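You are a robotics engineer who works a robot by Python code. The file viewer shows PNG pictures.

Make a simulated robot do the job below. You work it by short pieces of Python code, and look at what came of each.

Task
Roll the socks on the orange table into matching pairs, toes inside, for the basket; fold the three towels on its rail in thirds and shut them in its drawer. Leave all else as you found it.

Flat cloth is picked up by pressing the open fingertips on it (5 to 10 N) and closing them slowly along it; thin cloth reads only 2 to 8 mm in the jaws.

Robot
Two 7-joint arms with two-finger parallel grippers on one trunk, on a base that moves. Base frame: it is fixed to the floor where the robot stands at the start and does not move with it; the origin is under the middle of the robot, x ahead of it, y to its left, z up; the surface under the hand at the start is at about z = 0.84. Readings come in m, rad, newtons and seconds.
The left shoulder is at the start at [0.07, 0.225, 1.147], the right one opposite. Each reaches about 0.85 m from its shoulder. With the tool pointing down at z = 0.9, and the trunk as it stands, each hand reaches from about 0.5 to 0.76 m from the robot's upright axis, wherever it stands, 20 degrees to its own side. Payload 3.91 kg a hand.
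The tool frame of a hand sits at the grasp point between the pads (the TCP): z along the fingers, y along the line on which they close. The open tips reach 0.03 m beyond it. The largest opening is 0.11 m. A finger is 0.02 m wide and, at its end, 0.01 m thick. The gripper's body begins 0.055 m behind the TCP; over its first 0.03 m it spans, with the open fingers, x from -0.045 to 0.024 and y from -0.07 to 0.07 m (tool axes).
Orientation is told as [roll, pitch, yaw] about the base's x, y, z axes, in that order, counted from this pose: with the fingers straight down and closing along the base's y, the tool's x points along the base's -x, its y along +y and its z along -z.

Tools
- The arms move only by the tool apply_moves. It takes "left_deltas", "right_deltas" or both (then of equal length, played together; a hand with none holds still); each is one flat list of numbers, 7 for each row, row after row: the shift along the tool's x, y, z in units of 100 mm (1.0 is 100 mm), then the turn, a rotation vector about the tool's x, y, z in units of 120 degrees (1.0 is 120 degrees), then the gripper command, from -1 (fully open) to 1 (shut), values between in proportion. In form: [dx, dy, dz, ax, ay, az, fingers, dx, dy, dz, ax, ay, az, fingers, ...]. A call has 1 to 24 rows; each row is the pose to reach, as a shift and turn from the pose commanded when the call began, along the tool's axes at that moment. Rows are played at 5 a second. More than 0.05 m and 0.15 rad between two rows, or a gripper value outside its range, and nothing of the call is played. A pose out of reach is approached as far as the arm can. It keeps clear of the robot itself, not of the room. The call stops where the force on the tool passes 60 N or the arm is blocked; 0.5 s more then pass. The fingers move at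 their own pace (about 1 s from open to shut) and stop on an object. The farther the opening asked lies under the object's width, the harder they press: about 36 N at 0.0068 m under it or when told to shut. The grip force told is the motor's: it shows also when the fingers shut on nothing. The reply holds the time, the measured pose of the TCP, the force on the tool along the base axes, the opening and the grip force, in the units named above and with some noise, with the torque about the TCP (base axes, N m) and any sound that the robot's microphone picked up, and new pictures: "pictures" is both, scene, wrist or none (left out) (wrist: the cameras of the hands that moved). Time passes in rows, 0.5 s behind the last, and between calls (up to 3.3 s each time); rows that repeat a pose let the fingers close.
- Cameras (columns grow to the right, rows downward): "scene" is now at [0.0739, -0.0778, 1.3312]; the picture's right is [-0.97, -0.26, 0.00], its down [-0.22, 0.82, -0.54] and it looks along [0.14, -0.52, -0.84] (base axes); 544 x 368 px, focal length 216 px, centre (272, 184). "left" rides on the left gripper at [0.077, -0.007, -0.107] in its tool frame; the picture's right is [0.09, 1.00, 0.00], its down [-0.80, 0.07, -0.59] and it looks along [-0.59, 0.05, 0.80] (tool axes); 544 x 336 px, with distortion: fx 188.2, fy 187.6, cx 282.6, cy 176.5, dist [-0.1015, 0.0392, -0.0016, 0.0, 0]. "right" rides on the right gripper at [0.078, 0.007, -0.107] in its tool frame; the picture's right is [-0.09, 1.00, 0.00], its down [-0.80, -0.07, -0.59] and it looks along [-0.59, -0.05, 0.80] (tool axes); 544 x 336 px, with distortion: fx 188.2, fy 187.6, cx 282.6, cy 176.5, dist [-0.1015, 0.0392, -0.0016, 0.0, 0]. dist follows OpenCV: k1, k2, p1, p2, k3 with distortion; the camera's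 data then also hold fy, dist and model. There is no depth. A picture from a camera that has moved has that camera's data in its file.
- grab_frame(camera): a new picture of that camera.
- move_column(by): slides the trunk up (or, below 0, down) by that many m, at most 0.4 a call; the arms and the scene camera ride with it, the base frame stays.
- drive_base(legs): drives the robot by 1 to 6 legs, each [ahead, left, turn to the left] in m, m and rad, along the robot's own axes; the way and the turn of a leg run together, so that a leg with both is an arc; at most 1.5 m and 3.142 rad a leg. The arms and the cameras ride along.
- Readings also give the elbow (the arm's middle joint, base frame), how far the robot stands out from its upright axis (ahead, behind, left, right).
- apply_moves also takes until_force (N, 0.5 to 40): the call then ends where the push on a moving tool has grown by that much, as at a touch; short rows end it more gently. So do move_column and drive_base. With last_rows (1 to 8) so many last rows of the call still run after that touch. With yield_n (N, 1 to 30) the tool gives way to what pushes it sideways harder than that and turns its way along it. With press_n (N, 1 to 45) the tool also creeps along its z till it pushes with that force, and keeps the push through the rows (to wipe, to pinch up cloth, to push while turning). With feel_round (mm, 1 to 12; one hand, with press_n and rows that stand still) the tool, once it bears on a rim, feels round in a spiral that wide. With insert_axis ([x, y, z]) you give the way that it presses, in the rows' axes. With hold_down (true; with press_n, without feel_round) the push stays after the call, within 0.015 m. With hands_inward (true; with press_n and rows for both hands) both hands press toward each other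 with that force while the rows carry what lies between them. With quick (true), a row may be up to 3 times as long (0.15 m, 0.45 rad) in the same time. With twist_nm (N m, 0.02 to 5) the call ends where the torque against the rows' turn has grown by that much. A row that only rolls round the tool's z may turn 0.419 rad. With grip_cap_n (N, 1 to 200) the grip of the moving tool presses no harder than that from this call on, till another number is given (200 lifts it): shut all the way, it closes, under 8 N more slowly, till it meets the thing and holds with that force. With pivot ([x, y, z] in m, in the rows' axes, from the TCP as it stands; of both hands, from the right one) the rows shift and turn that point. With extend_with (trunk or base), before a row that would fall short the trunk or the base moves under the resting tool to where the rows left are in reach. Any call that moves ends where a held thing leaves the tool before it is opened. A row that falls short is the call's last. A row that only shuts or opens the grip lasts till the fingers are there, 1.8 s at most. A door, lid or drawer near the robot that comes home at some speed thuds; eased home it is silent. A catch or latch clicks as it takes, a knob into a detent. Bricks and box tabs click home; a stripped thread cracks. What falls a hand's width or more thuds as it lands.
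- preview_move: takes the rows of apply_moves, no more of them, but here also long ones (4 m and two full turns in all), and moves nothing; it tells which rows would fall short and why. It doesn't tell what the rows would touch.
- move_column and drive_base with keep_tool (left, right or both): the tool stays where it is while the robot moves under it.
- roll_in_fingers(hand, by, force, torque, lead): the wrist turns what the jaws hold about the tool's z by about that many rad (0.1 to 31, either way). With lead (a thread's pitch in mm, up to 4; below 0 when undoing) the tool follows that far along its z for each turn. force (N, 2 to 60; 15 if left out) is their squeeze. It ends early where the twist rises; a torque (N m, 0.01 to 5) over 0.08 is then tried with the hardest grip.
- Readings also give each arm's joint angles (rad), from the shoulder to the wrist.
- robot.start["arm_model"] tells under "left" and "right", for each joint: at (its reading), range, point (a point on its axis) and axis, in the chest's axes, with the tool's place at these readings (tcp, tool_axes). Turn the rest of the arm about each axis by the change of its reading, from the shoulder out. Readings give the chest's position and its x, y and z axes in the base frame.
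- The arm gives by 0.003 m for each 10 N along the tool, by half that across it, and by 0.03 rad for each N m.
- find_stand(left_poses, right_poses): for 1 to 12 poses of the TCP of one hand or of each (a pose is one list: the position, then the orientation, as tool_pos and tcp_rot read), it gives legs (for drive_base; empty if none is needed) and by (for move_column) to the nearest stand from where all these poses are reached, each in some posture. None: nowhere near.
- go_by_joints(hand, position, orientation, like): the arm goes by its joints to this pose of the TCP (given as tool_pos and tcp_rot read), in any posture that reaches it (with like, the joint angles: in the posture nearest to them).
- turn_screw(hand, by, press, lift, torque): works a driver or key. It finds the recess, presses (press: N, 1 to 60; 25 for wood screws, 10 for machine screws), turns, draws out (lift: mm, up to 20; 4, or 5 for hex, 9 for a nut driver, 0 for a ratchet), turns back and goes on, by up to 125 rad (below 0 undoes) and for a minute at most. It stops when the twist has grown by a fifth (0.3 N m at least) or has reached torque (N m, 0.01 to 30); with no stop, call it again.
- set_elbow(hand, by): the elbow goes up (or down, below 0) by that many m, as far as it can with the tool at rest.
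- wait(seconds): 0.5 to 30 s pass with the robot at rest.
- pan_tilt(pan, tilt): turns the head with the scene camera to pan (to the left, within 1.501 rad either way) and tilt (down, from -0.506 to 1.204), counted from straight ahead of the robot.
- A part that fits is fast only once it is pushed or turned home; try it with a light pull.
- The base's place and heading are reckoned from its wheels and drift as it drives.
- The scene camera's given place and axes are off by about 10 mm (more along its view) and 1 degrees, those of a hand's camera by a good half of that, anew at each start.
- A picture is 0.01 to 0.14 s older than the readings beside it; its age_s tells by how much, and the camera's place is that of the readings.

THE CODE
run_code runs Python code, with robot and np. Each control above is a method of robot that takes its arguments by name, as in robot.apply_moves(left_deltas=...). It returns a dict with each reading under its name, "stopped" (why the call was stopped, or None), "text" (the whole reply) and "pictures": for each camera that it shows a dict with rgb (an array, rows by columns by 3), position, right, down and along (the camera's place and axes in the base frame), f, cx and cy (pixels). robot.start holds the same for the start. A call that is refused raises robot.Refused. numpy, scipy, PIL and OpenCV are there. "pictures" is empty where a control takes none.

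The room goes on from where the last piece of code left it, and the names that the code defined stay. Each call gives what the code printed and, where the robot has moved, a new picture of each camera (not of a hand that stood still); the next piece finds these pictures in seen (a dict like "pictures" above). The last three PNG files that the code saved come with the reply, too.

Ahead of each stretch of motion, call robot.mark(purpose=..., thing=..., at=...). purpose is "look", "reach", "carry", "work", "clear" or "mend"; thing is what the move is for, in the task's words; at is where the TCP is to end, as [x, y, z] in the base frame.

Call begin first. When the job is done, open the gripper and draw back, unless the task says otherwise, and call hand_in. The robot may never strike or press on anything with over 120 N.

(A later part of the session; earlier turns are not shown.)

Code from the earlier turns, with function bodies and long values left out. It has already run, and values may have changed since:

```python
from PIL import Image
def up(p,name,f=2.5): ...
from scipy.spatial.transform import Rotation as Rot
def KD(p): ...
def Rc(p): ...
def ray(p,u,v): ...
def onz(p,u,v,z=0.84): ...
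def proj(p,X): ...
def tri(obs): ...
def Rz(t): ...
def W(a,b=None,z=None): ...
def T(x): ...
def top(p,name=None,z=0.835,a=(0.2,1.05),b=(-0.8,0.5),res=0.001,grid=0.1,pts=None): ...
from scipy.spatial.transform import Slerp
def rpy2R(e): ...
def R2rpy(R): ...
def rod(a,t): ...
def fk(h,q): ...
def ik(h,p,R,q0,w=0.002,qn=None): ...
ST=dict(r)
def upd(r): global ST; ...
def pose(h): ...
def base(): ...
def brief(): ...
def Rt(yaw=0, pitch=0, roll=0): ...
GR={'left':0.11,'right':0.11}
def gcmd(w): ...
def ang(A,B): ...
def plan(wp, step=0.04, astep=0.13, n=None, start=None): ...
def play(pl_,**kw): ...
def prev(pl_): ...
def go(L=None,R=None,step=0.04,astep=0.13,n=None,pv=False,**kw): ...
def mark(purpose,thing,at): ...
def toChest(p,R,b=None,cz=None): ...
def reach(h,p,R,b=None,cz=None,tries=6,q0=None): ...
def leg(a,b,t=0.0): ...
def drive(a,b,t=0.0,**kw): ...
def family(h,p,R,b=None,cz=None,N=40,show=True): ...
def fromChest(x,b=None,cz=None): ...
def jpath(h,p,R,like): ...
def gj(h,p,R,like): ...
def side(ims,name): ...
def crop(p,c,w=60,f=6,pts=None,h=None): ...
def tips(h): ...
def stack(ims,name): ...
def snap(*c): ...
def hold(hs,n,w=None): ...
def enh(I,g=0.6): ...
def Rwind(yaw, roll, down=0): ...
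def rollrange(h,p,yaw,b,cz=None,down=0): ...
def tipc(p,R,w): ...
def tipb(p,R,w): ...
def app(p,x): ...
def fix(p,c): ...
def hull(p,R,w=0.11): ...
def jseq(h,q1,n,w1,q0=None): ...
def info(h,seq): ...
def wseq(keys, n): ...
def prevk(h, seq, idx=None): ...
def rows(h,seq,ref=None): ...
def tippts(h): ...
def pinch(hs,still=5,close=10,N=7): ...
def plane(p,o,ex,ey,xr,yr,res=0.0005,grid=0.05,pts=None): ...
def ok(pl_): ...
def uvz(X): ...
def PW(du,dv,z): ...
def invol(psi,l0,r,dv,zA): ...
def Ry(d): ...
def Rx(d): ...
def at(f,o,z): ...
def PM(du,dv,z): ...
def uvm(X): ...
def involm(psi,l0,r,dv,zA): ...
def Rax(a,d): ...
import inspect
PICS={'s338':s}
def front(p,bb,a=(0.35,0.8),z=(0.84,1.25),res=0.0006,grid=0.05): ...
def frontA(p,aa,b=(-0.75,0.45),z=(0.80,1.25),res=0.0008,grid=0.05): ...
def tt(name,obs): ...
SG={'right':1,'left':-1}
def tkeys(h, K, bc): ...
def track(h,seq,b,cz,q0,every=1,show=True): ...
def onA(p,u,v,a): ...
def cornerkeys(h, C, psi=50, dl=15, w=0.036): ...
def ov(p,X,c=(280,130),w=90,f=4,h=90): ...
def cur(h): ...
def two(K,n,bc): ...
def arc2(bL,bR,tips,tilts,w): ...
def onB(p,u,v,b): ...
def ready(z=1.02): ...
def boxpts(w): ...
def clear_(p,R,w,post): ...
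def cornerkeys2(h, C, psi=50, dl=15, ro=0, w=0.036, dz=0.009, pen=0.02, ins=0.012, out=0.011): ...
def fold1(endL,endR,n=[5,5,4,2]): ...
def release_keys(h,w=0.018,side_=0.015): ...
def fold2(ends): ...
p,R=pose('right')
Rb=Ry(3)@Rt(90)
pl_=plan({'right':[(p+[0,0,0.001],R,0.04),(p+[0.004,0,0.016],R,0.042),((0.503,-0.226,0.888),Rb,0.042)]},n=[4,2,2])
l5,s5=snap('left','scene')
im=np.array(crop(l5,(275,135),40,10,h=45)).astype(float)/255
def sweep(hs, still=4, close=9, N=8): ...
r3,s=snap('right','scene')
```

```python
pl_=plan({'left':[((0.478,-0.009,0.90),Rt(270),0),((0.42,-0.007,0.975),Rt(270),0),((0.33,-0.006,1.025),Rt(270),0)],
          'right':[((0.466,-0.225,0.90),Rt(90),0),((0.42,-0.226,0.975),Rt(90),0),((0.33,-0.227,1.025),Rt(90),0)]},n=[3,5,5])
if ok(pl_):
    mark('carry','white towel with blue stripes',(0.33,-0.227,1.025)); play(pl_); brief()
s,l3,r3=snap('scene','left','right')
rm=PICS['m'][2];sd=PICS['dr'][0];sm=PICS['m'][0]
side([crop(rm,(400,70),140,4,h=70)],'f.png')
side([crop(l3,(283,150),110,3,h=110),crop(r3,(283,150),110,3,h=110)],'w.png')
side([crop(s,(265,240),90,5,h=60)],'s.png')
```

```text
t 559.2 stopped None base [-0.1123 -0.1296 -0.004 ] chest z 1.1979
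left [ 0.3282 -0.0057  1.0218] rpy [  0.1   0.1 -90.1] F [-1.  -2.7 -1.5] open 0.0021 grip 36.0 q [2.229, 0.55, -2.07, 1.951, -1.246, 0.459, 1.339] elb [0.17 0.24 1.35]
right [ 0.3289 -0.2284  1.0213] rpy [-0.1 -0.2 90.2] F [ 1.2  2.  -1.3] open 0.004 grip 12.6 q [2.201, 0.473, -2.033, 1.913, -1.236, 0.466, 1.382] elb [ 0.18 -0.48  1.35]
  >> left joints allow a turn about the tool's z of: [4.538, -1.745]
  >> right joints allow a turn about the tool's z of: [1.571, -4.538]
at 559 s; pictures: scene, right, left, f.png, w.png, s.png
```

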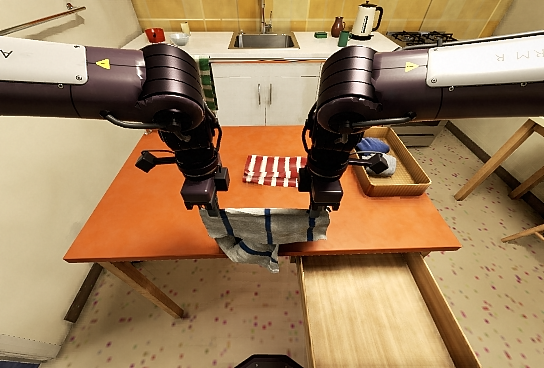

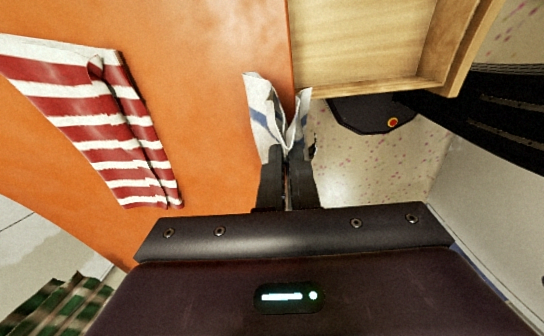

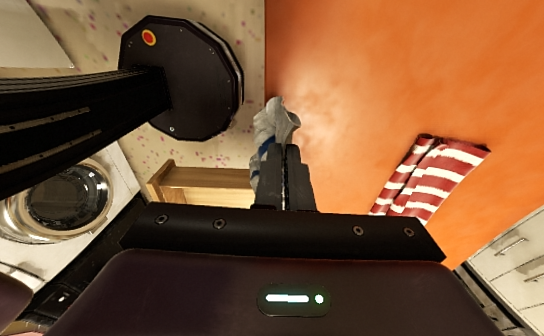

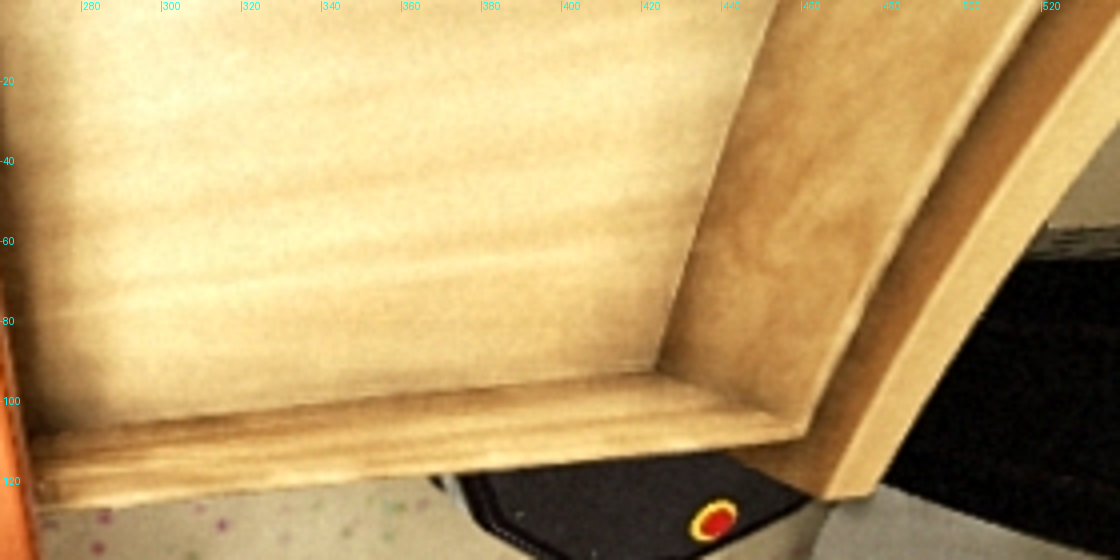

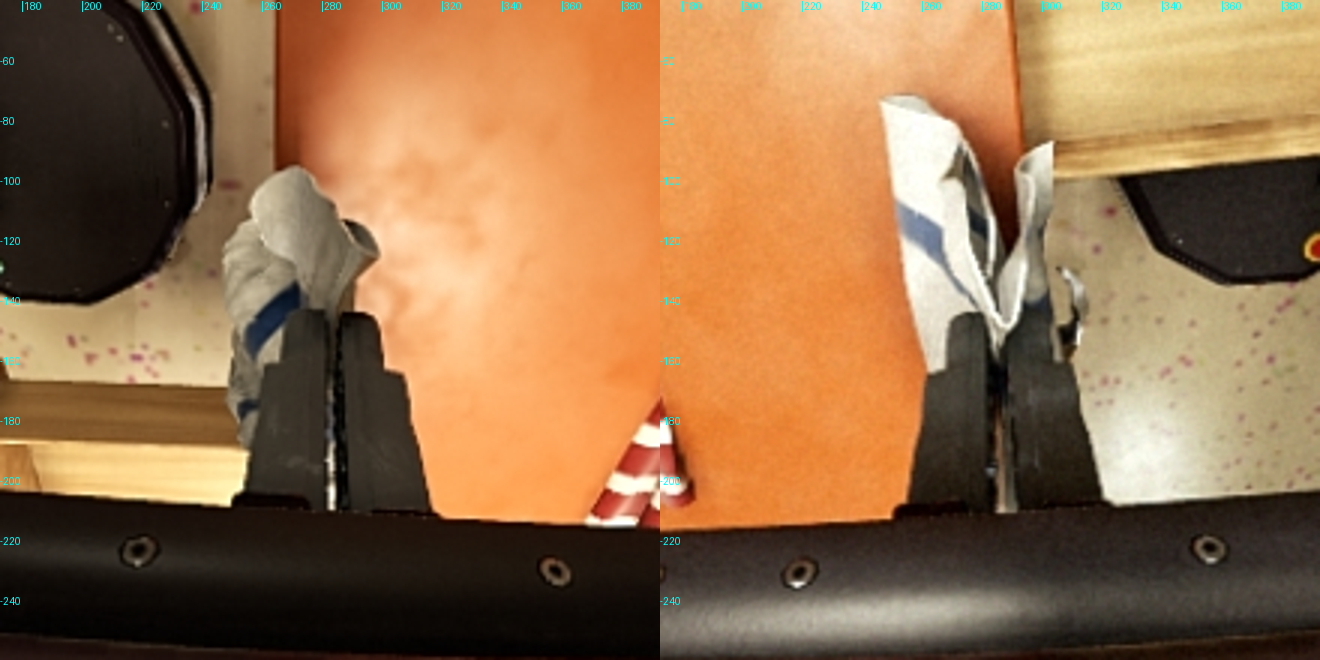

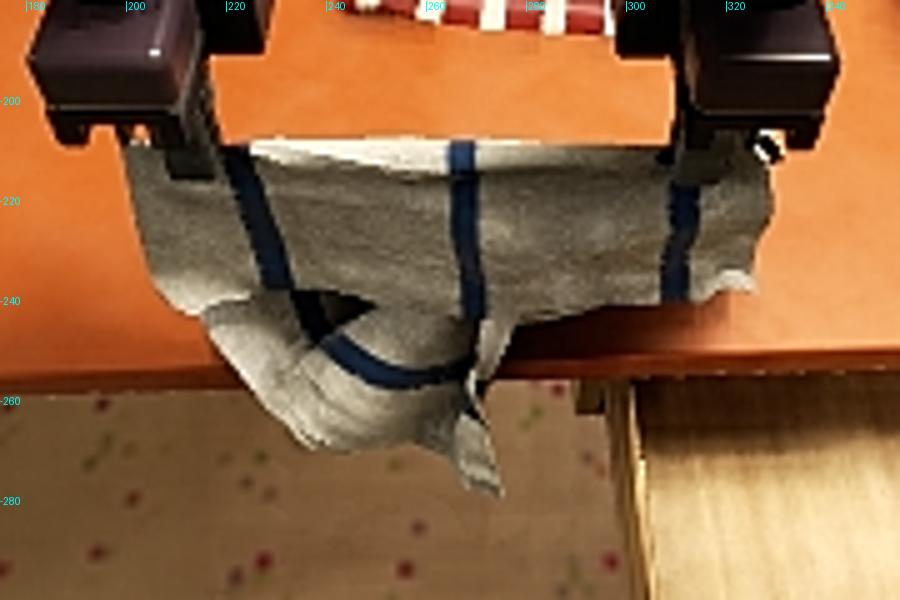

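```python
s,l3,r3=snap('scene','left','right')
for nm,uv in [('T hem L',(210,242)),('T hem L2',(230,238)),('T hem mid',(262,241)),('T hem R',(310,240)),('R corner',(325,237)),('tip',(275,278)),('low',(240,269))]:
    print(nm,[np.round(onA(s,*uv,a_),3).tolist() for a_ in (0.305,0.32)])
side([crop(s,(265,240),80,6,h=55),crop(r3,(290,120),50,7,h=55)],'s.png')
# drawer
tt('floor FL corner',[(rm,424,92.5),(r3,420.5,74)])
tt('box top FL',[(rm,460.5,108),(r3,438,84)])
Image.fromarray(r3['rgb'][:140,280:]).resize((264*5,700),Image.BICUBIC).save('f.png')
```

```text
T hem L [[0.305, 0.016, 0.901], [0.32, 0.025, 0.873]]
T hem L2 [[0.305, -0.036, 0.921], [0.32, -0.03, 0.894]]
T hem mid [[0.305, -0.112, 0.908], [0.32, -0.111, 0.88]]
T hem R [[0.305, -0.229, 0.914], [0.32, -0.234, 0.887]]
R corner [[0.305, -0.263, 0.929], [0.32, -0.27, 0.902]]
tip [[0.305, -0.148, 0.666], [0.32, -0.149, 0.624]]
low [[0.305, -0.041, 0.737], [0.32, -0.036, 0.7]]
floor FL corner [ 0.073 -0.237  0.732] [[2.2, -0.6], [-1.8, 0.5]]
box top FL [ 0.101 -0.241  0.834] [[-3.3, 2.0], [2.3, -1.6]]
at 561 s; pictures: s.png, f.png
```

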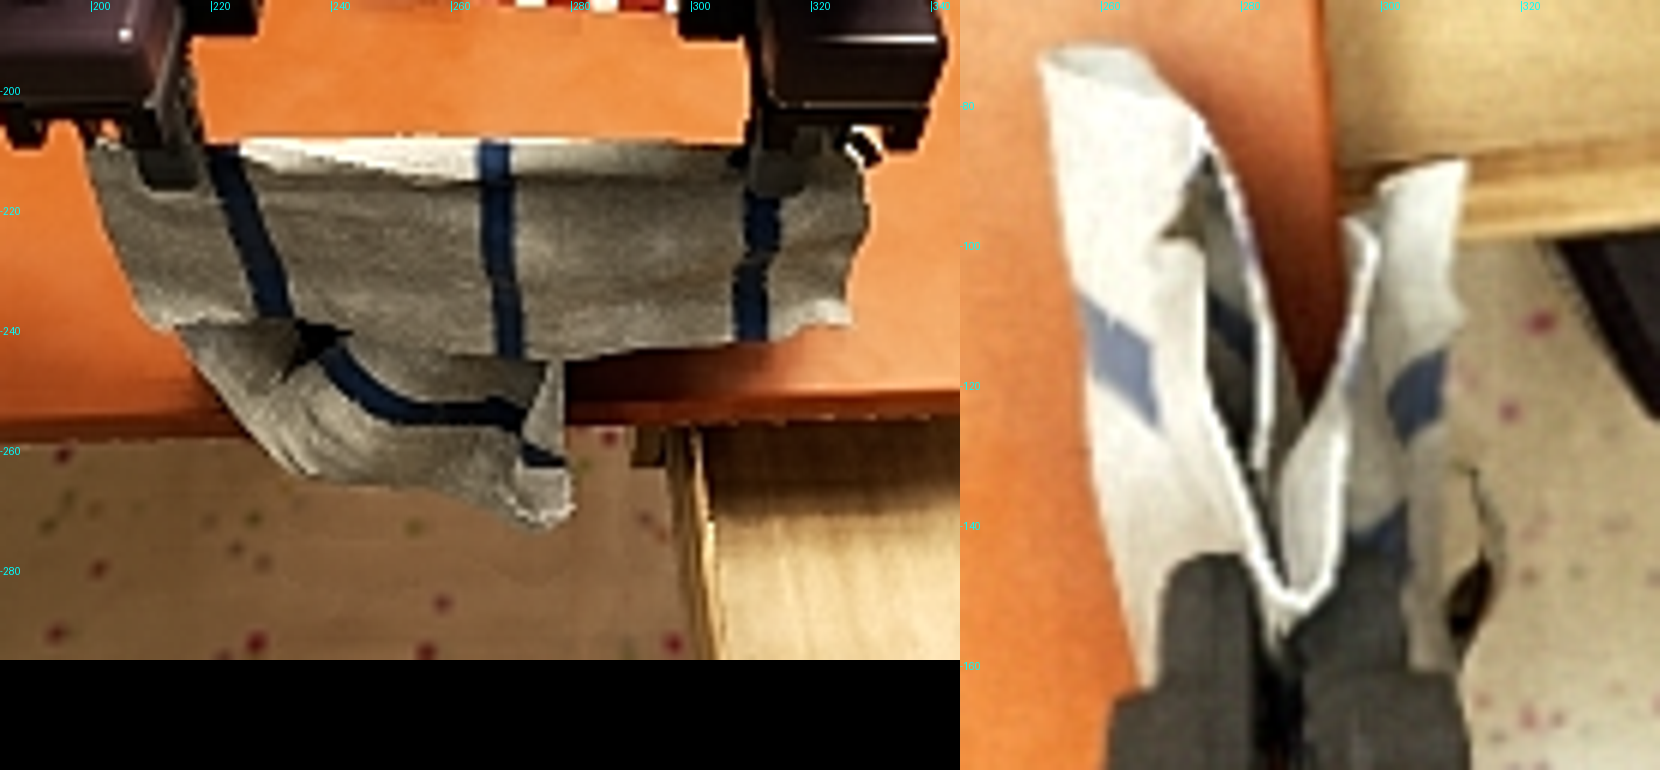

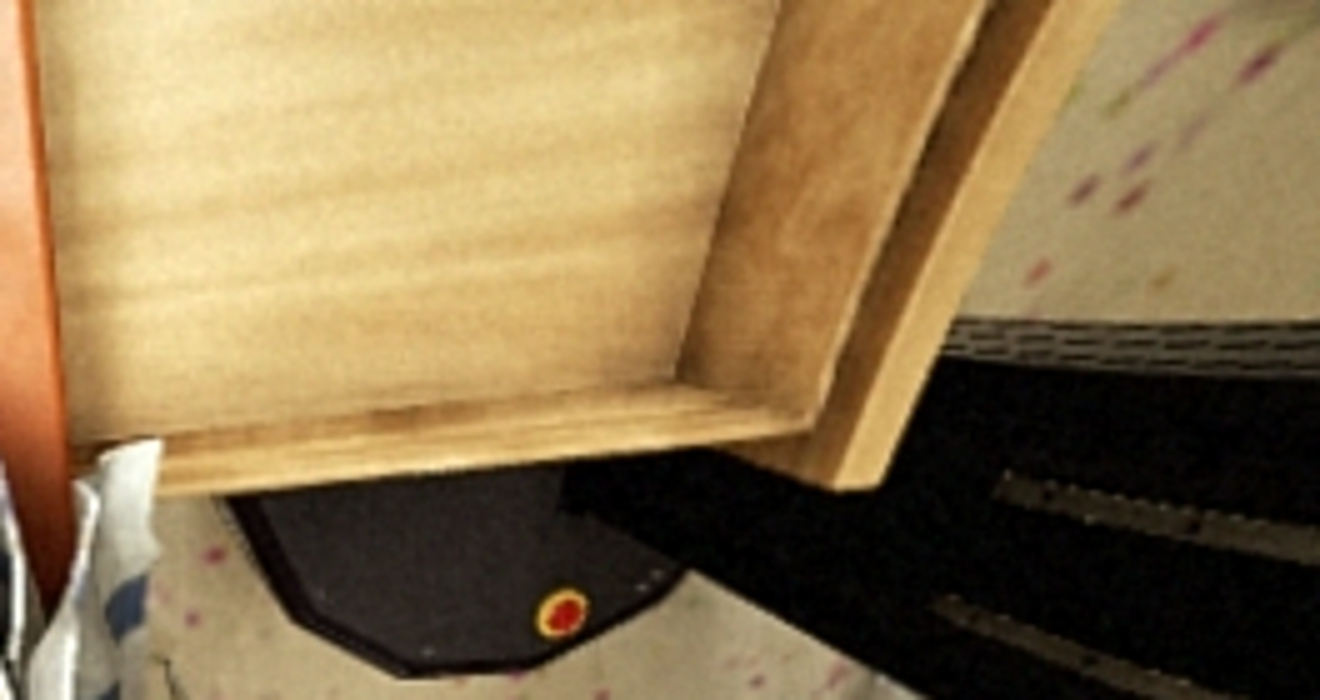

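```python
def both(pts,bL,bR,n):
    # pts: (a,z of fingertips, tilt, opening)
    wp={}
    for h,b_,R0 in (('left',bL,Rt(270)),('right',bR,Rt(90))):
        wp[h]=[]
        for i,(a_,z_,t,g) in enumerate(pts):
            R=Ry(-t)@R0;bb=b_[i] if np.ndim(b_) else b_;wp[h].append((np.array([a_,bb,z_])-0.03*R[:,2],R,g))
    return plan(wp,n=n)
pl_=both([(0.39,1.085,5,0),(0.487,1.085,10,0),(0.492,0.975,10,0),(0.425,0.908,15,0),(0.362,0.858,22,0)],-0.007,-0.227,[4,4,5,4,5])
info('left',pl_['left'])
if ok(pl_):
    mark('mend','white towel with blue stripes',pl_['right'][-1][0]); play(pl_); brief()
s,l3,r3=snap('scene','left','right')
side([crop(l3,(310,140),100,4,h=70),crop(r3,(256,140),100,4,h=70)],'w.png')
```

```text
left 22 max step 0.036 max turn 0.024 lowest 0.854
t 565.9 stopped None base [-0.1123 -0.1296 -0.004 ] chest z 1.1988
left [ 0.3508 -0.007   0.8847] rpy [ 21.9  -0.1 -90.2] F [ 0.1 -2.4 -0.5] open 0.0021 grip 35.4 q [1.92, 0.552, -2.201, 2.065, -0.993, -0.319, 1.428] elb [0.21 0.24 1.28]
right [ 0.3501 -0.2287  0.8851] rpy [-21.5   0.3  90.2] F [ 0.8  0.3 -0.6] open 0.004 grip 13.0 q [1.951, 0.424, -2.224, 2.03, -0.972, -0.272, 1.513] elb [ 0.22 -0.47  1.29]
  >> left joints allow a turn about the tool's z of: [4.538, -1.745]
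  >> right joints allow a turn about the tool's z of: [1.571, -4.712]
at 566 s; pictures: scene, right, left, w.png
```

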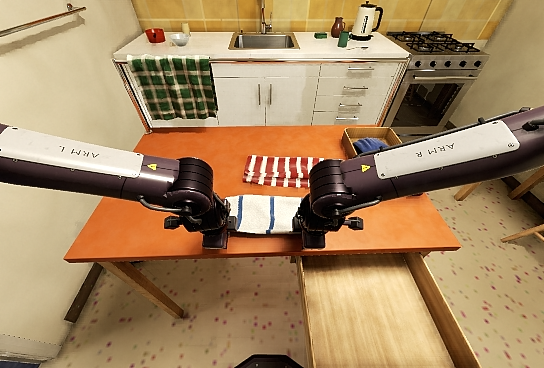

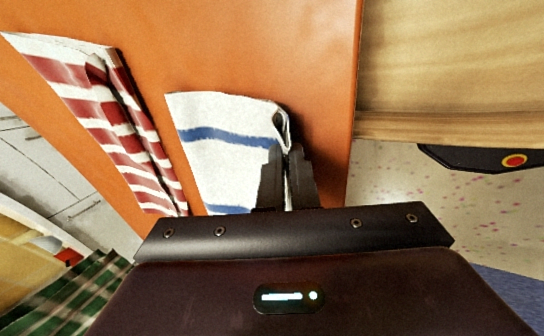

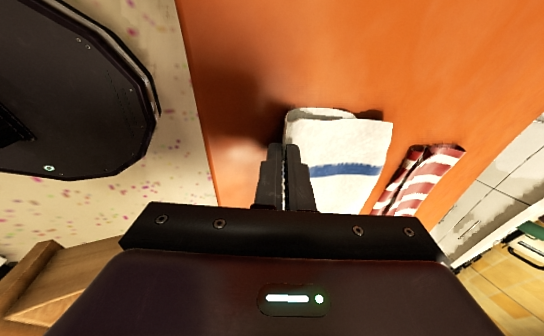

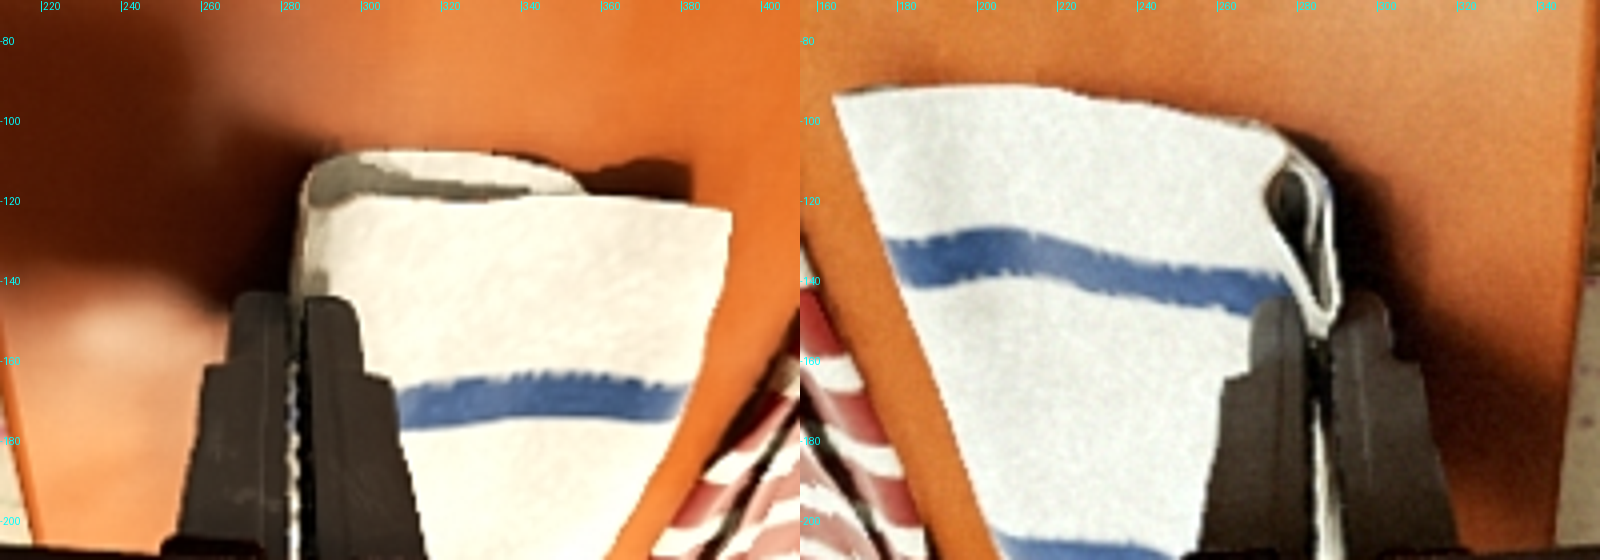

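```python
pl_=both([(0.358,0.859,18,0.018),(0.345,0.885,10,0.03),(0.385,0.885,0,0.036)],-0.007,-0.227,[3,3,3])
if ok(pl_):
    mark('mend','white towel with blue stripes',pl_['right'][-1][0]); play(pl_); brief()
s,l3,r3=snap('scene','left','right')
side([top(p_,z=0.849,a=(0.3,0.6),b=(-0.32,0.07),res=0.0007,grid=0.05) for p_ in (s,l3,r3)],'t.png')
side([crop(l3,(300,120),80,5,h=50),crop(r3,(266,120),80,5,h=50)],'w.png')
```

```text
t 568.7 stopped None base [-0.1123 -0.1296 -0.004 ] chest z 1.1991
left [ 0.3861 -0.0064  0.9151] rpy [ -0.2   0.2 -90. ] F [ 0.2  0.5 -1. ] open 0.037 grip 0.1 q [1.941, 0.445, -2.14, 1.681, -1.136, 0.284, 1.208] elb [0.22 0.21 1.29]
right [ 0.3854 -0.2271  0.9153] rpy [-0.4  0.2 89.9] F [-0.1 -1.  -1.2] open 0.0367 grip 0.0 q [1.965, 0.351, -2.171, 1.665, -1.082, 0.314, 1.283] elb [ 0.22 -0.44  1.3 ]
  >> left joints allow a turn about the tool's z of: [4.363, -1.92]
  >> right joints allow a turn about the tool's z of: [1.745, -4.538]
at 569 s; pictures: scene, right, left, t.png, w.png
```

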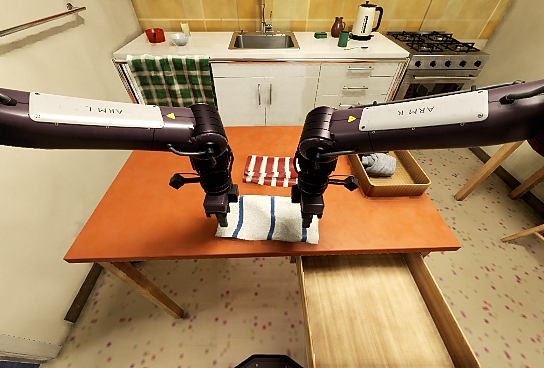

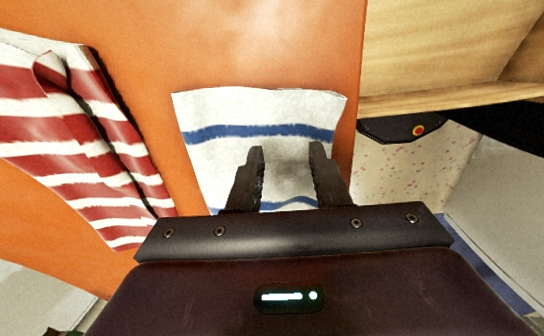

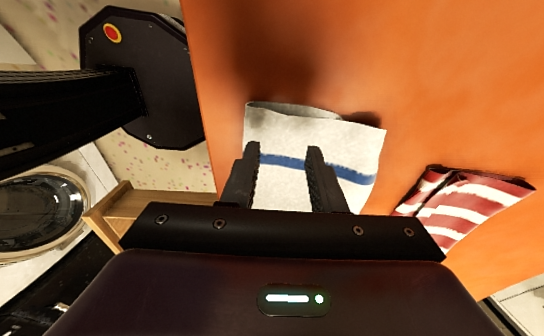

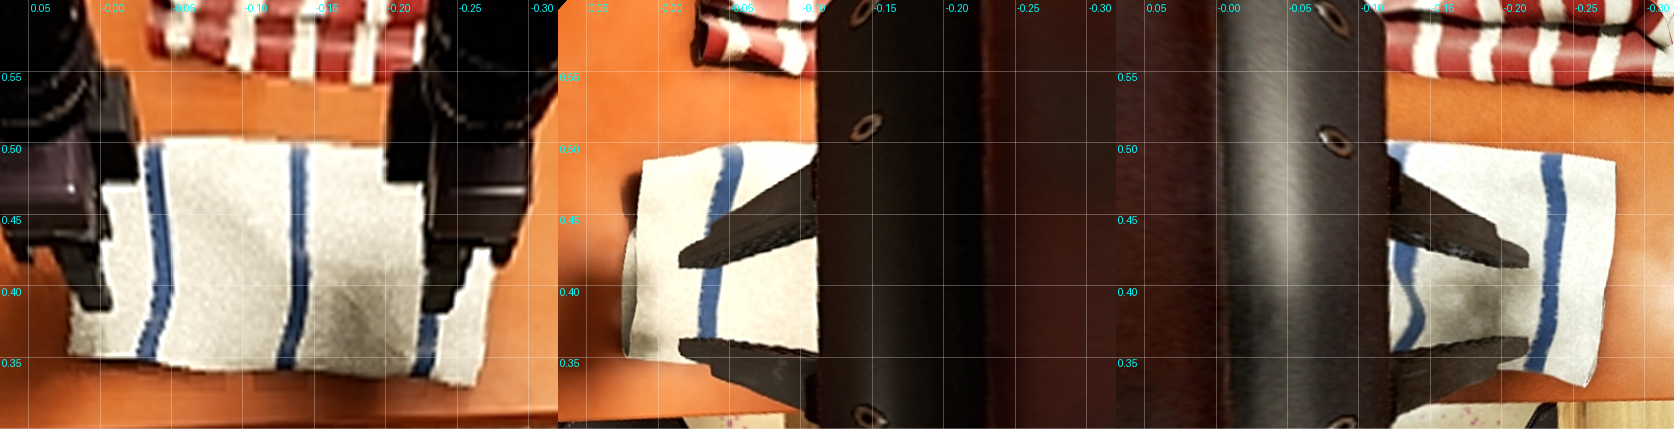

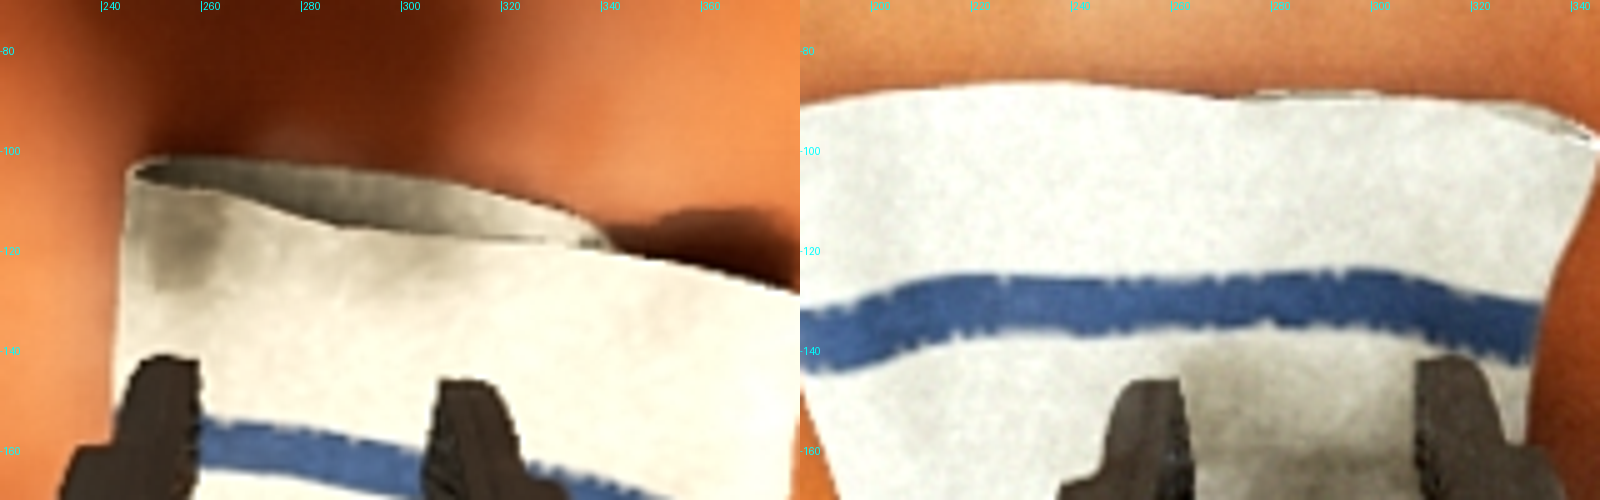

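```python
pl_=plan({'left':[((0.393,-0.016,0.884),Rt(270),0.036)],'right':[((0.366,-0.229,0.884),Rt(90),0.036)]},n=[2])
mark('mend','white towel with blue stripes',(0.366,-0.229,0.875));play(pl_)
pinch(['left','right'],still=4,close=9,N=6);brief()
s,l3,r3=snap('scene','left','right')
side([crop(l3,(290,130),70,5,h=50),crop(r3,(276,130),70,5,h=50)],'w.png')
```

```text
t 576.1 stopped None base [-0.1123 -0.1296 -0.004 ] chest z 1.1992
left [ 0.394  -0.0166  0.8724] rpy [  0.2  -0.2 -89.9] F [ 0.8 -1.4  5.3] open 0.0023 grip 35.9 q [1.834, 0.394, -2.154, 1.595, -1.079, 0.225, 1.194] elb [0.23 0.19 1.26]
right [ 0.3672 -0.2285  0.8733] rpy [ 0.1  0.  89.8] F [-0.4 -1.9  5.7] open 0.0023 grip 35.8 q [1.876, 0.36, -2.185, 1.689, -1.04, 0.225, 1.302] elb [ 0.23 -0.45  1.27]
  >> left joints allow a turn about the tool's z of: [4.363, -1.92]
  >> right joints allow a turn about the tool's z of: [1.92, -4.538]
at 576 s; pictures: scene, right, left, w.png
```

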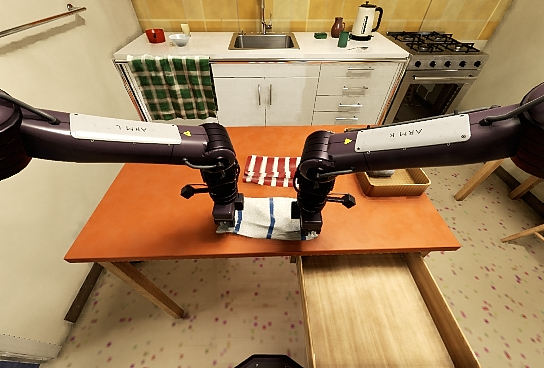

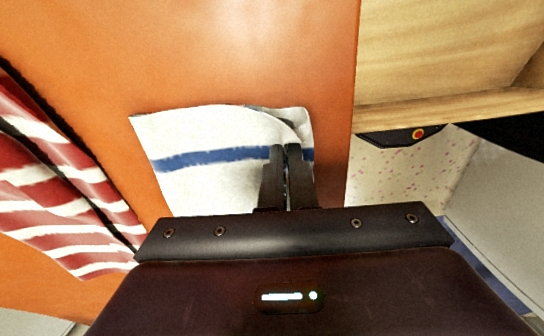

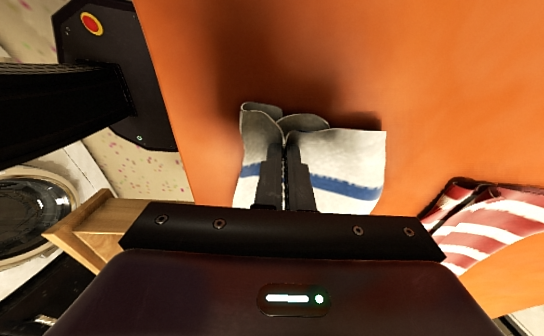

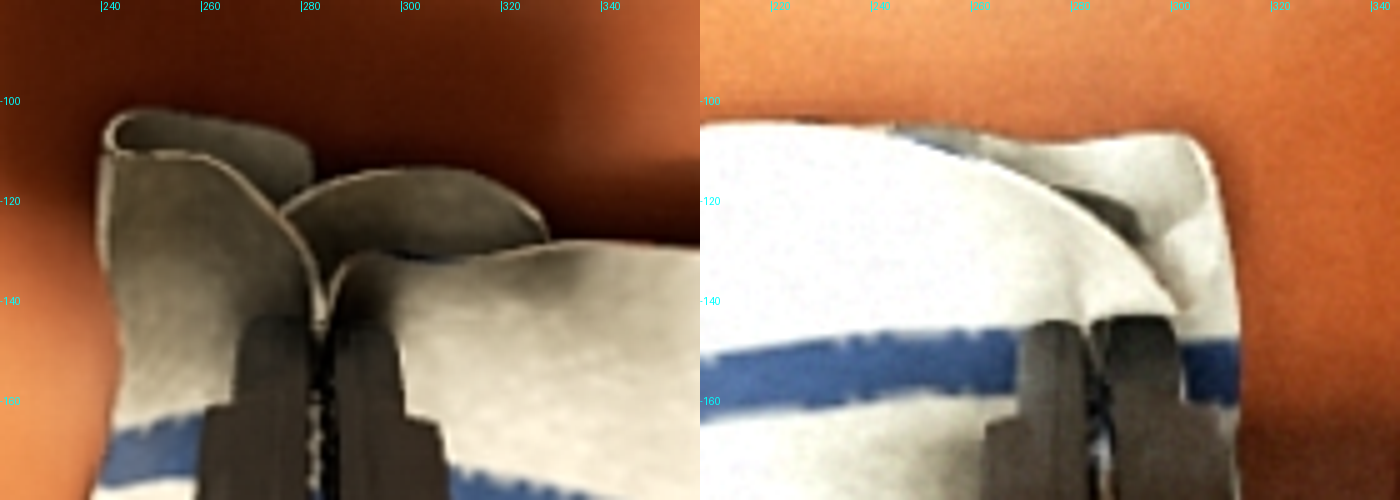

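```python
wp={}
for h,R0,b_ in (('left',Rt(270),-0.015),('right',Rt(90),-0.231)):
    p,_=pose(h);wp[h]=[(p+[0,0,0.03],R0,0),((0.385,b_,1.03),Ry(-5)@R0,0),((0.375,b_,1.18),Ry(-15)@R0,0)]
pl_=plan(wp,n=[3,5,6])
if ok(pl_):
    mark('mend','white towel with blue stripes',(0.375,-0.231,1.18)); play(pl_); brief()
```

```text
t 581.4 stopped None base [-0.1123 -0.1296 -0.004 ] chest z 1.1981
left [ 0.3916 -0.0039  1.1783] rpy [ 16.3   0.6 179.4] F [  1.2 -20.7  -0.8] open 0.0023 grip 35.8 q [2.477, 0.539, -2.135, 1.587, -1.223, 0.899, -0.501] elb [0.13 0.23 1.4 ]
right [ 0.3645 -0.2273  1.1785] rpy [-13.5   0.2   1.3] F [ 1.2 18.7 -0.5] open 0.0023 grip 36.3 q [2.669, -0.003, -2.381, 1.529, -1.306, 1.058, 2.618] elb [ 0.1  -0.34  1.46]
  >> left joints allow a turn about the tool's z of: [2.793, -3.491]
  >> right joints allow a turn about the tool's z of: [0.349, -5.76]
at 581 s; pictures: scene, right, left
```

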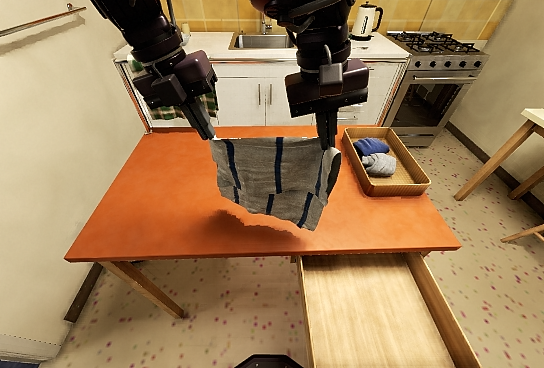

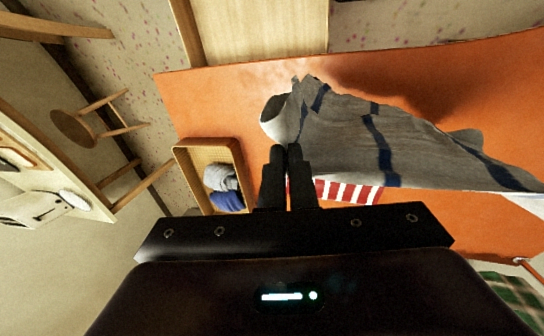

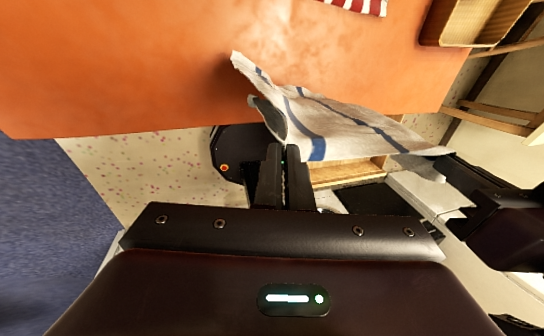

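```python
print(R0)
R0=np.diag([-1.,1.,-1.])
import copy
GLOB={}
for fn in [v for v in list(globals().values()) if inspect.isfunction(v) and v.__globals__ is globals()]:
    def names(co):
        o=set(co.co_names)
        for c in co.co_consts:
            if inspect.iscode(c): o|=names(c)
        return o
    for n_ in names(fn.__code__):
        if n_ in globals() and not callable(globals()[n_]) and not inspect.ismodule(globals()[n_]): GLOB.setdefault(n_,[]).append(fn.__name__)
print(GLOB)
for h in ('left','right'): print(h,pose(h))
print(Rt(270))
for h in ('left','right'):
    a_,B_,_=fk(h,np.array(ST[h+'_joint angles']));print(h,np.round(B_,2))
```

```text
[[-0. -1.  0.]
 [-1.  0.  0.]
 [ 0.  0. -1.]]
{'TH': ['W', 'T', 'pose', 'base', 'gj'], 'full': ['top', 'hold', 'pinch', 'front', 'frontA', 'sweep'], 'R0': ['rpy2R', 'R2rpy'], 'MD': ['fk', 'ik', 'reach', 'family', 'rollrange', 'family'], 'r_': ['ik', 'plan', 'rollrange', 'wseq', 'pinch', 'sweep'], 'x': ['ik', 'rollrange'], 'ST': ['upd', 'pose', 'base', 'brief', 'toChest', 'reach', 'fromChest', 'jpath', 'tips', 'jseq', 'tippts'], 'GR': ['plan', 'play', 'hold', 'jseq', 'pinch', 'cur', 'sweep'], 'robot': ['play', 'prev', 'mark', 'drive', 'gj', 'snap', 'prevk', 'ok'], 'CAL': ['fix'], 'v': ['uvz', 'PW'], 'pW': ['uvz', 'PW'], 'u': ['uvz', 'PW'], 'nn': ['at'], 'vm': ['PM', 'uvm'], 'pM': ['PM', 'uvm'], 'um': ['PM', 'uvm'], 'SG': ['tkeys', 'cornerkeys', 'cur', 'release_keys', 'ready', 'cornerkeys2', 'fold1']}
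left (array([ 0.3916, -0.0039,  1.1783]), array([[ 0.9999, -0.013 ,  0.0066],
       [-0.0106, -0.9596, -0.2812],
       [ 0.01  ,  0.2811, -0.9596]]))
right (array([ 0.3645, -0.2273,  1.1785]), array([[-0.9997, -0.0231,  0.0025],
       [-0.023 ,  0.972 , -0.2338],
       [ 0.003 , -0.2338, -0.9723]]))
[[ 0.  1.  0.]
 [ 1. -0.  0.]
 [ 0.  0. -1.]]
left [[ 1.   -0.01  0.01]
 [-0.01 -0.96 -0.28]
 [ 0.02  0.28 -0.96]]
right [[-1.   -0.02  0.01]
 [-0.02  0.97 -0.23]
 [-0.   -0.23 -0.97]]
at 581 s; pictures: none, as the robot has not moved
```

```python
del full
wp={}
for h,Rq,b_,yaw in (('left',Rt(270),-0.019,205),('right',Rt(90),-0.229,25)):
    p,R=pose(h);s_=SG[h]
    Rm=Slerp([0,1],Rot.from_matrix([R,Ry(-12)@Rq]))(0.25).as_matrix()
    tip=p+0.03*R[:,2];tip1=tip+[0,s_*0.009,0]
    wp[h]=[(tip1-0.03*Rm[:,2],Rm,0),((0.375,b_,1.18),Ry(-12)@Rq,0)]
pl_=plan(wp,n=[3,9]);info('left',pl_['left']);info('right',pl_['right'])
print([round(np.linalg.norm((a_[0]+0.03*a_[1][:,2])-(b_[0]+0.03*b_[1][:,2])),3) for a_,b_ in zip(pl_['left'],pl_['right'])])
if ok(pl_):
    mark('mend','white towel with blue stripes',(0.375,-0.229,1.18)); play(pl_); brief()
s,l3,r3=snap('scene','left','right')
side([crop(s,(275,185),85,5,h=70),crop(l3,(283,120),70,4,h=85),crop(r3,(283,120),70,4,h=85)],'w.png')
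```

```text
left 14 max step 0.003 max turn 0.119 lowest 1.147
right 14 max step 0.004 max turn 0.116 lowest 1.147
[np.float64(0.218), np.float64(0.212), np.float64(0.208), np.float64(0.206), np.float64(0.205), np.float64(0.204), np.float64(0.203), np.float64(0.203), np.float64(0.203), np.float64(0.203), np.float64(0.204), np.float64(0.205), np.float64(0.207), np.float64(0.21)]
t 588.0 stopped None base [-0.1123 -0.1296 -0.004 ] chest z 1.1985
left [ 0.3754 -0.0141  1.1783] rpy [ 11.7   1.4 -89.4] F [ 0.7 -0.9 -3.6] open 0.0021 grip 35.6 q [2.587, 0.407, -2.121, 1.742, -1.304, 0.677, 1.22] elb [0.11 0.2  1.43]
right [ 0.3738 -0.2391  1.1785] rpy [-12.2   1.5  88.7] F [ 0.7 -0.6 -1.7] open 0.0021 grip 36.3 q [2.653, 0.351, -2.201, 1.761, -1.19, 0.728, 1.292] elb [ 0.1  -0.44  1.45]
  >> left joints allow a turn about the tool's z of: [4.363, -1.745]
  >> right joints allow a turn about the tool's z of: [1.745, -4.538]
at 588 s; pictures: scene, right, left, w.png
```

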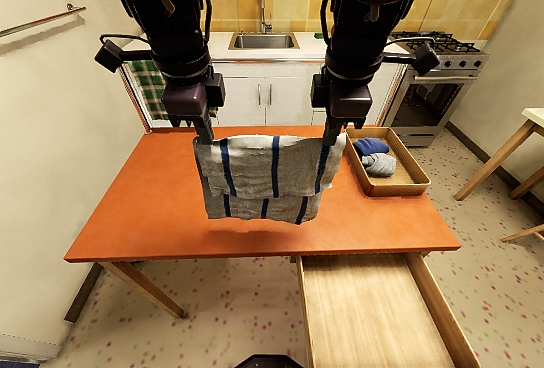

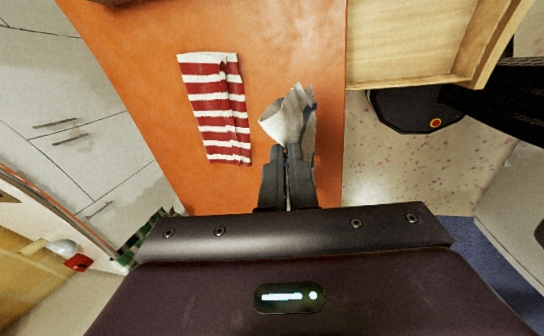

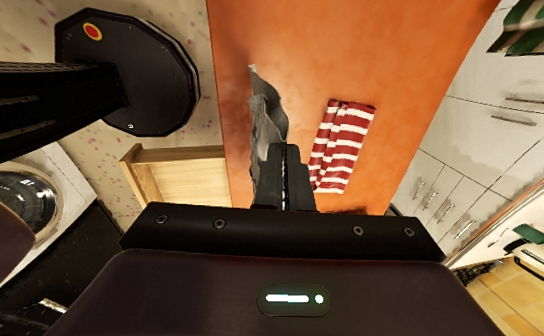

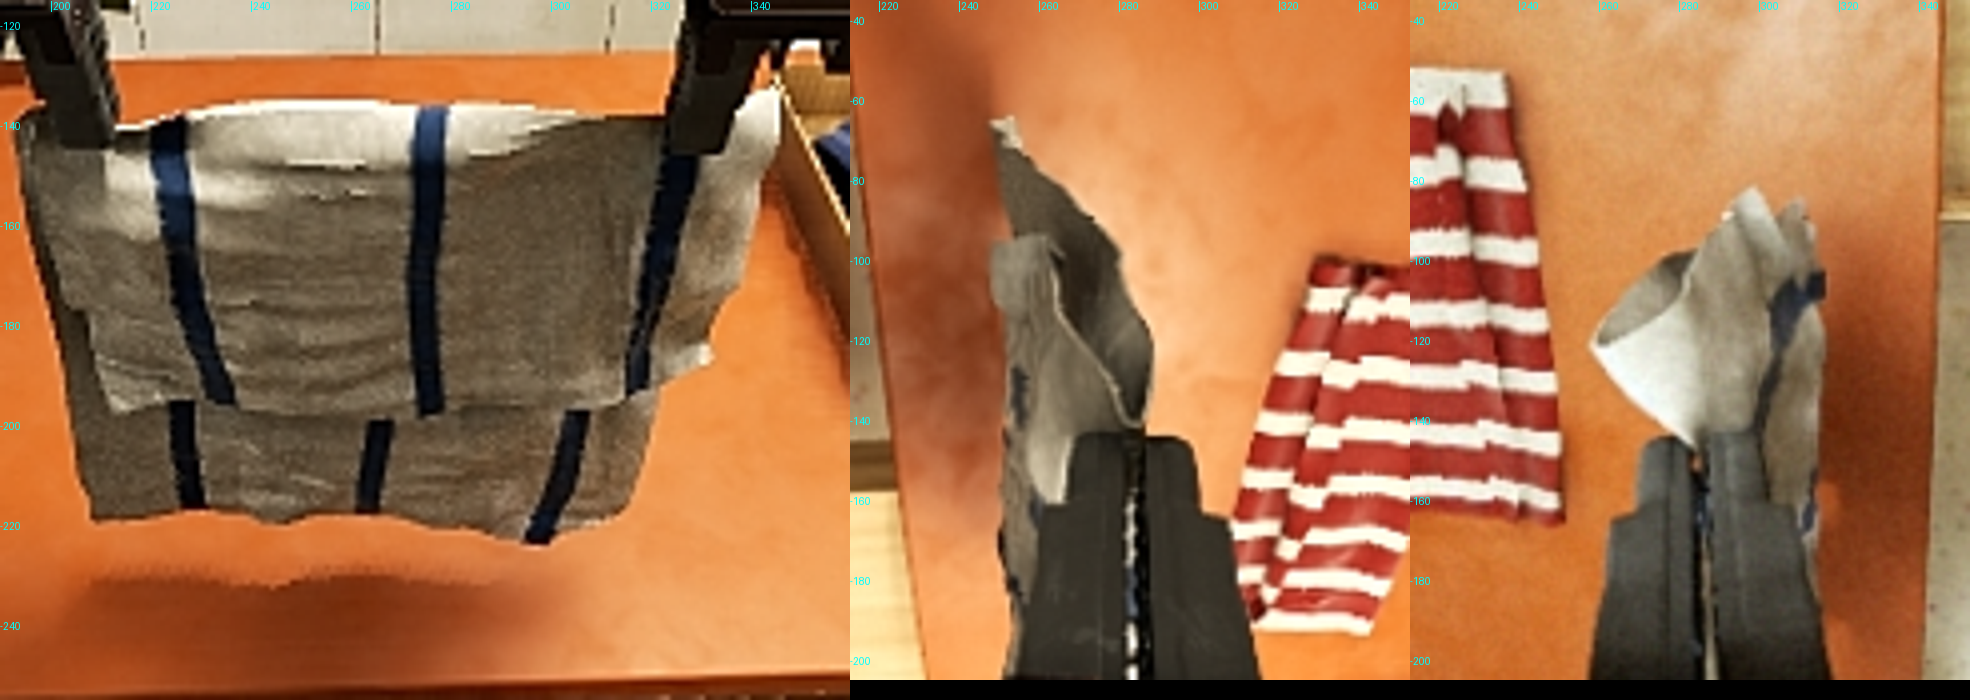

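```python
s,l3,r3=snap('scene','left','right')
tt('long L corner',[(s,208,219),(l3,249,64.5)])
tt('T L corner',[(s,211.5,197),(l3,248,96)])
tt('T R corner',[(s,332,187),(r3,297,81)])
tt('long R corner',[(s,314,218),(r3,309,84)])
tt('long R corner alt',[(s,314,218),(r3,297,81)]);tt('T R corner alt',[(s,332,187),(r3,309,84)])
for nm,uv in [('T mid',(275,197.5)),('long mid',(263,217.5))]: print(nm,[np.round(onA(s,*uv,a_),3).tolist() for a_ in (0.355,0.37,0.385,0.40)])
side([crop(s,(275,185),85,5,h=70),crop(l3,(270,110),40,7,h=55),crop(r3,(290,110),40,7,h=55)],'w.png')
```

```text
long L corner [0.368 0.034 0.908] [[-0.3, 0.2], [0.3, 0.5]]
T L corner [0.36  0.003 1.008] [[0.1, -0.1], [-0.1, -0.2]]
T R corner [ 0.392 -0.278  1.011] [[-0.4, -0.3], [0.4, -0.8]]
long R corner [ 0.392 -0.254  0.882] [[-0.3, -0.2], [0.3, -0.5]]
long R corner alt [ 0.42  -0.26   0.846] [[-1.3, -0.9], [1.2, -2.1]]
T R corner alt [ 0.376 -0.273  1.027] [[0.4, 0.3], [-0.4, 0.8]]
T mid [[0.355, -0.143, 1.014], [0.37, -0.143, 0.996], [0.385, -0.143, 0.978], [0.4, -0.144, 0.96]]
long mid [[0.355, -0.114, 0.936], [0.37, -0.113, 0.914], [0.385, -0.112, 0.892], [0.4, -0.111, 0.871]]
at 589 s; pictures: w.png
```

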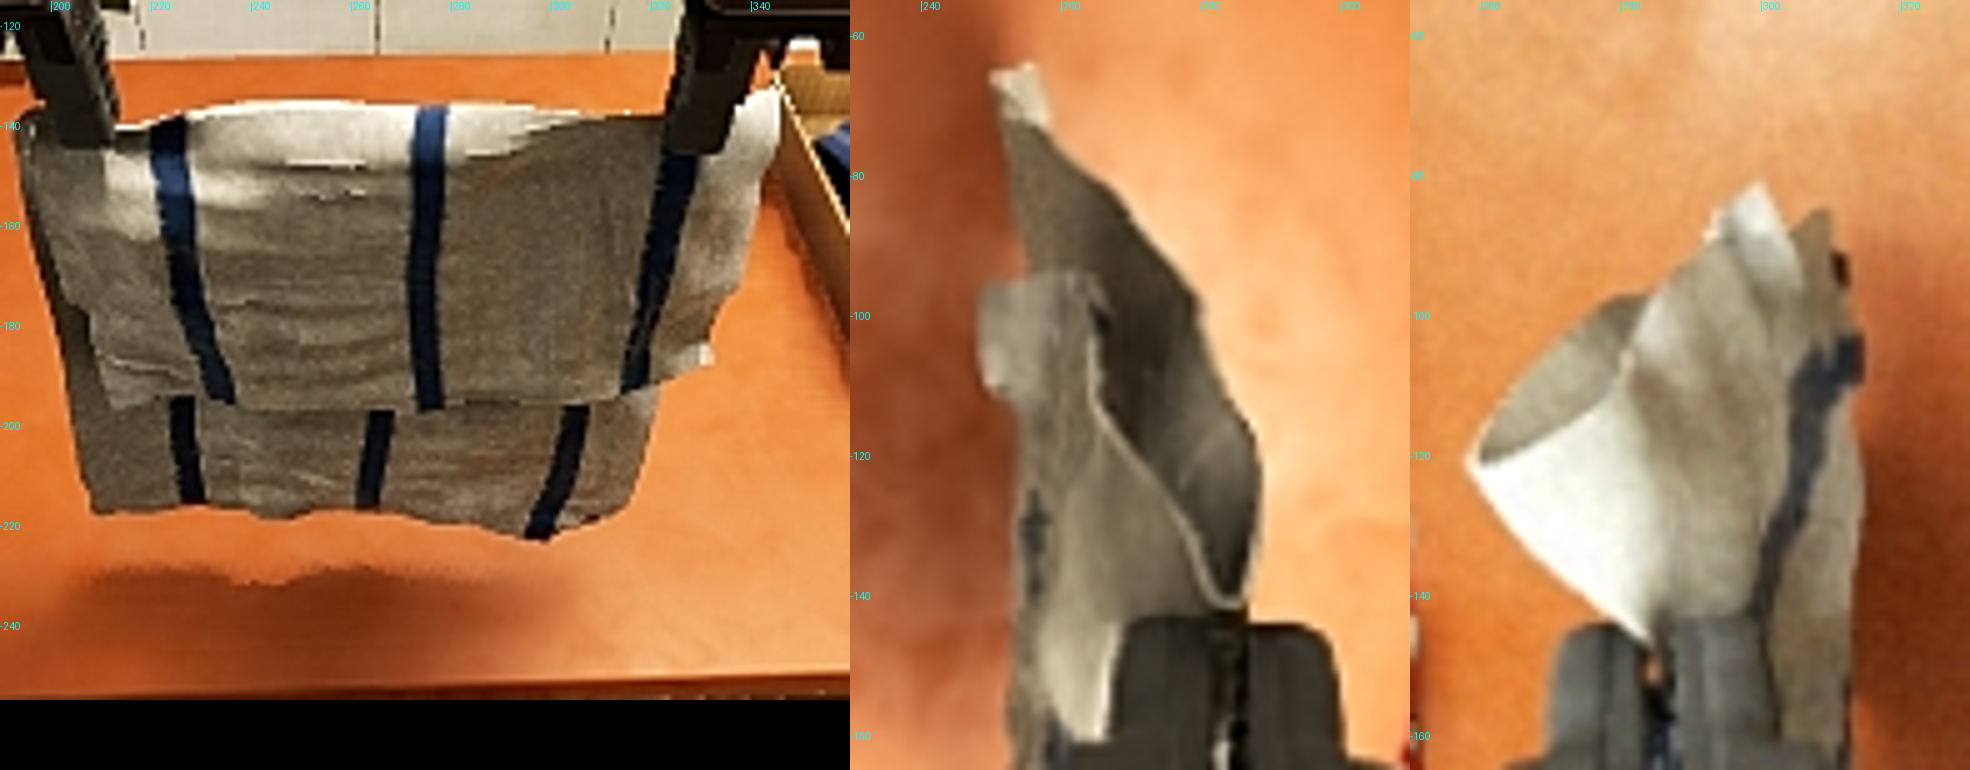

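```python
mark('carry','white towel with blue stripes',(0.24,-0.515,1.18))
drive(-0.25,-0.405);brief()
s,l3,r3=snap('scene','left','right');PICS['p']=[s,l3,r3]
Image.fromarray(s['rgb']).resize((1088,736),Image.BICUBIC).save('s.png')
side([Image.fromarray(l3['rgb']).resize((816,504),Image.BICUBIC),Image.fromarray(r3['rgb']).resize((816,504),Image.BICUBIC)],'w.png')
```

```text
t 591.3 stopped None base [-0.2492 -0.409   0.006 ] chest z 1.1985
left [ 0.2381 -0.2864  1.179 ] rpy [ 11.8   1.5 -88.8] F [ 2.  -1.1 -1. ] open 0.0021 grip 36.1 q [2.587, 0.407, -2.121, 1.742, -1.304, 0.677, 1.22] elb [-0.02 -0.08  1.43]
right [ 0.2394 -0.5111  1.1792] rpy [-12.2   1.4  89.3] F [ 0.9  0.5 -0.3] open 0.0021 grip 36.1 q [2.653, 0.351, -2.201, 1.758, -1.192, 0.728, 1.292] elb [-0.03 -0.72  1.45]
at 592 s; pictures: scene, right, left, s.png, w.png
```

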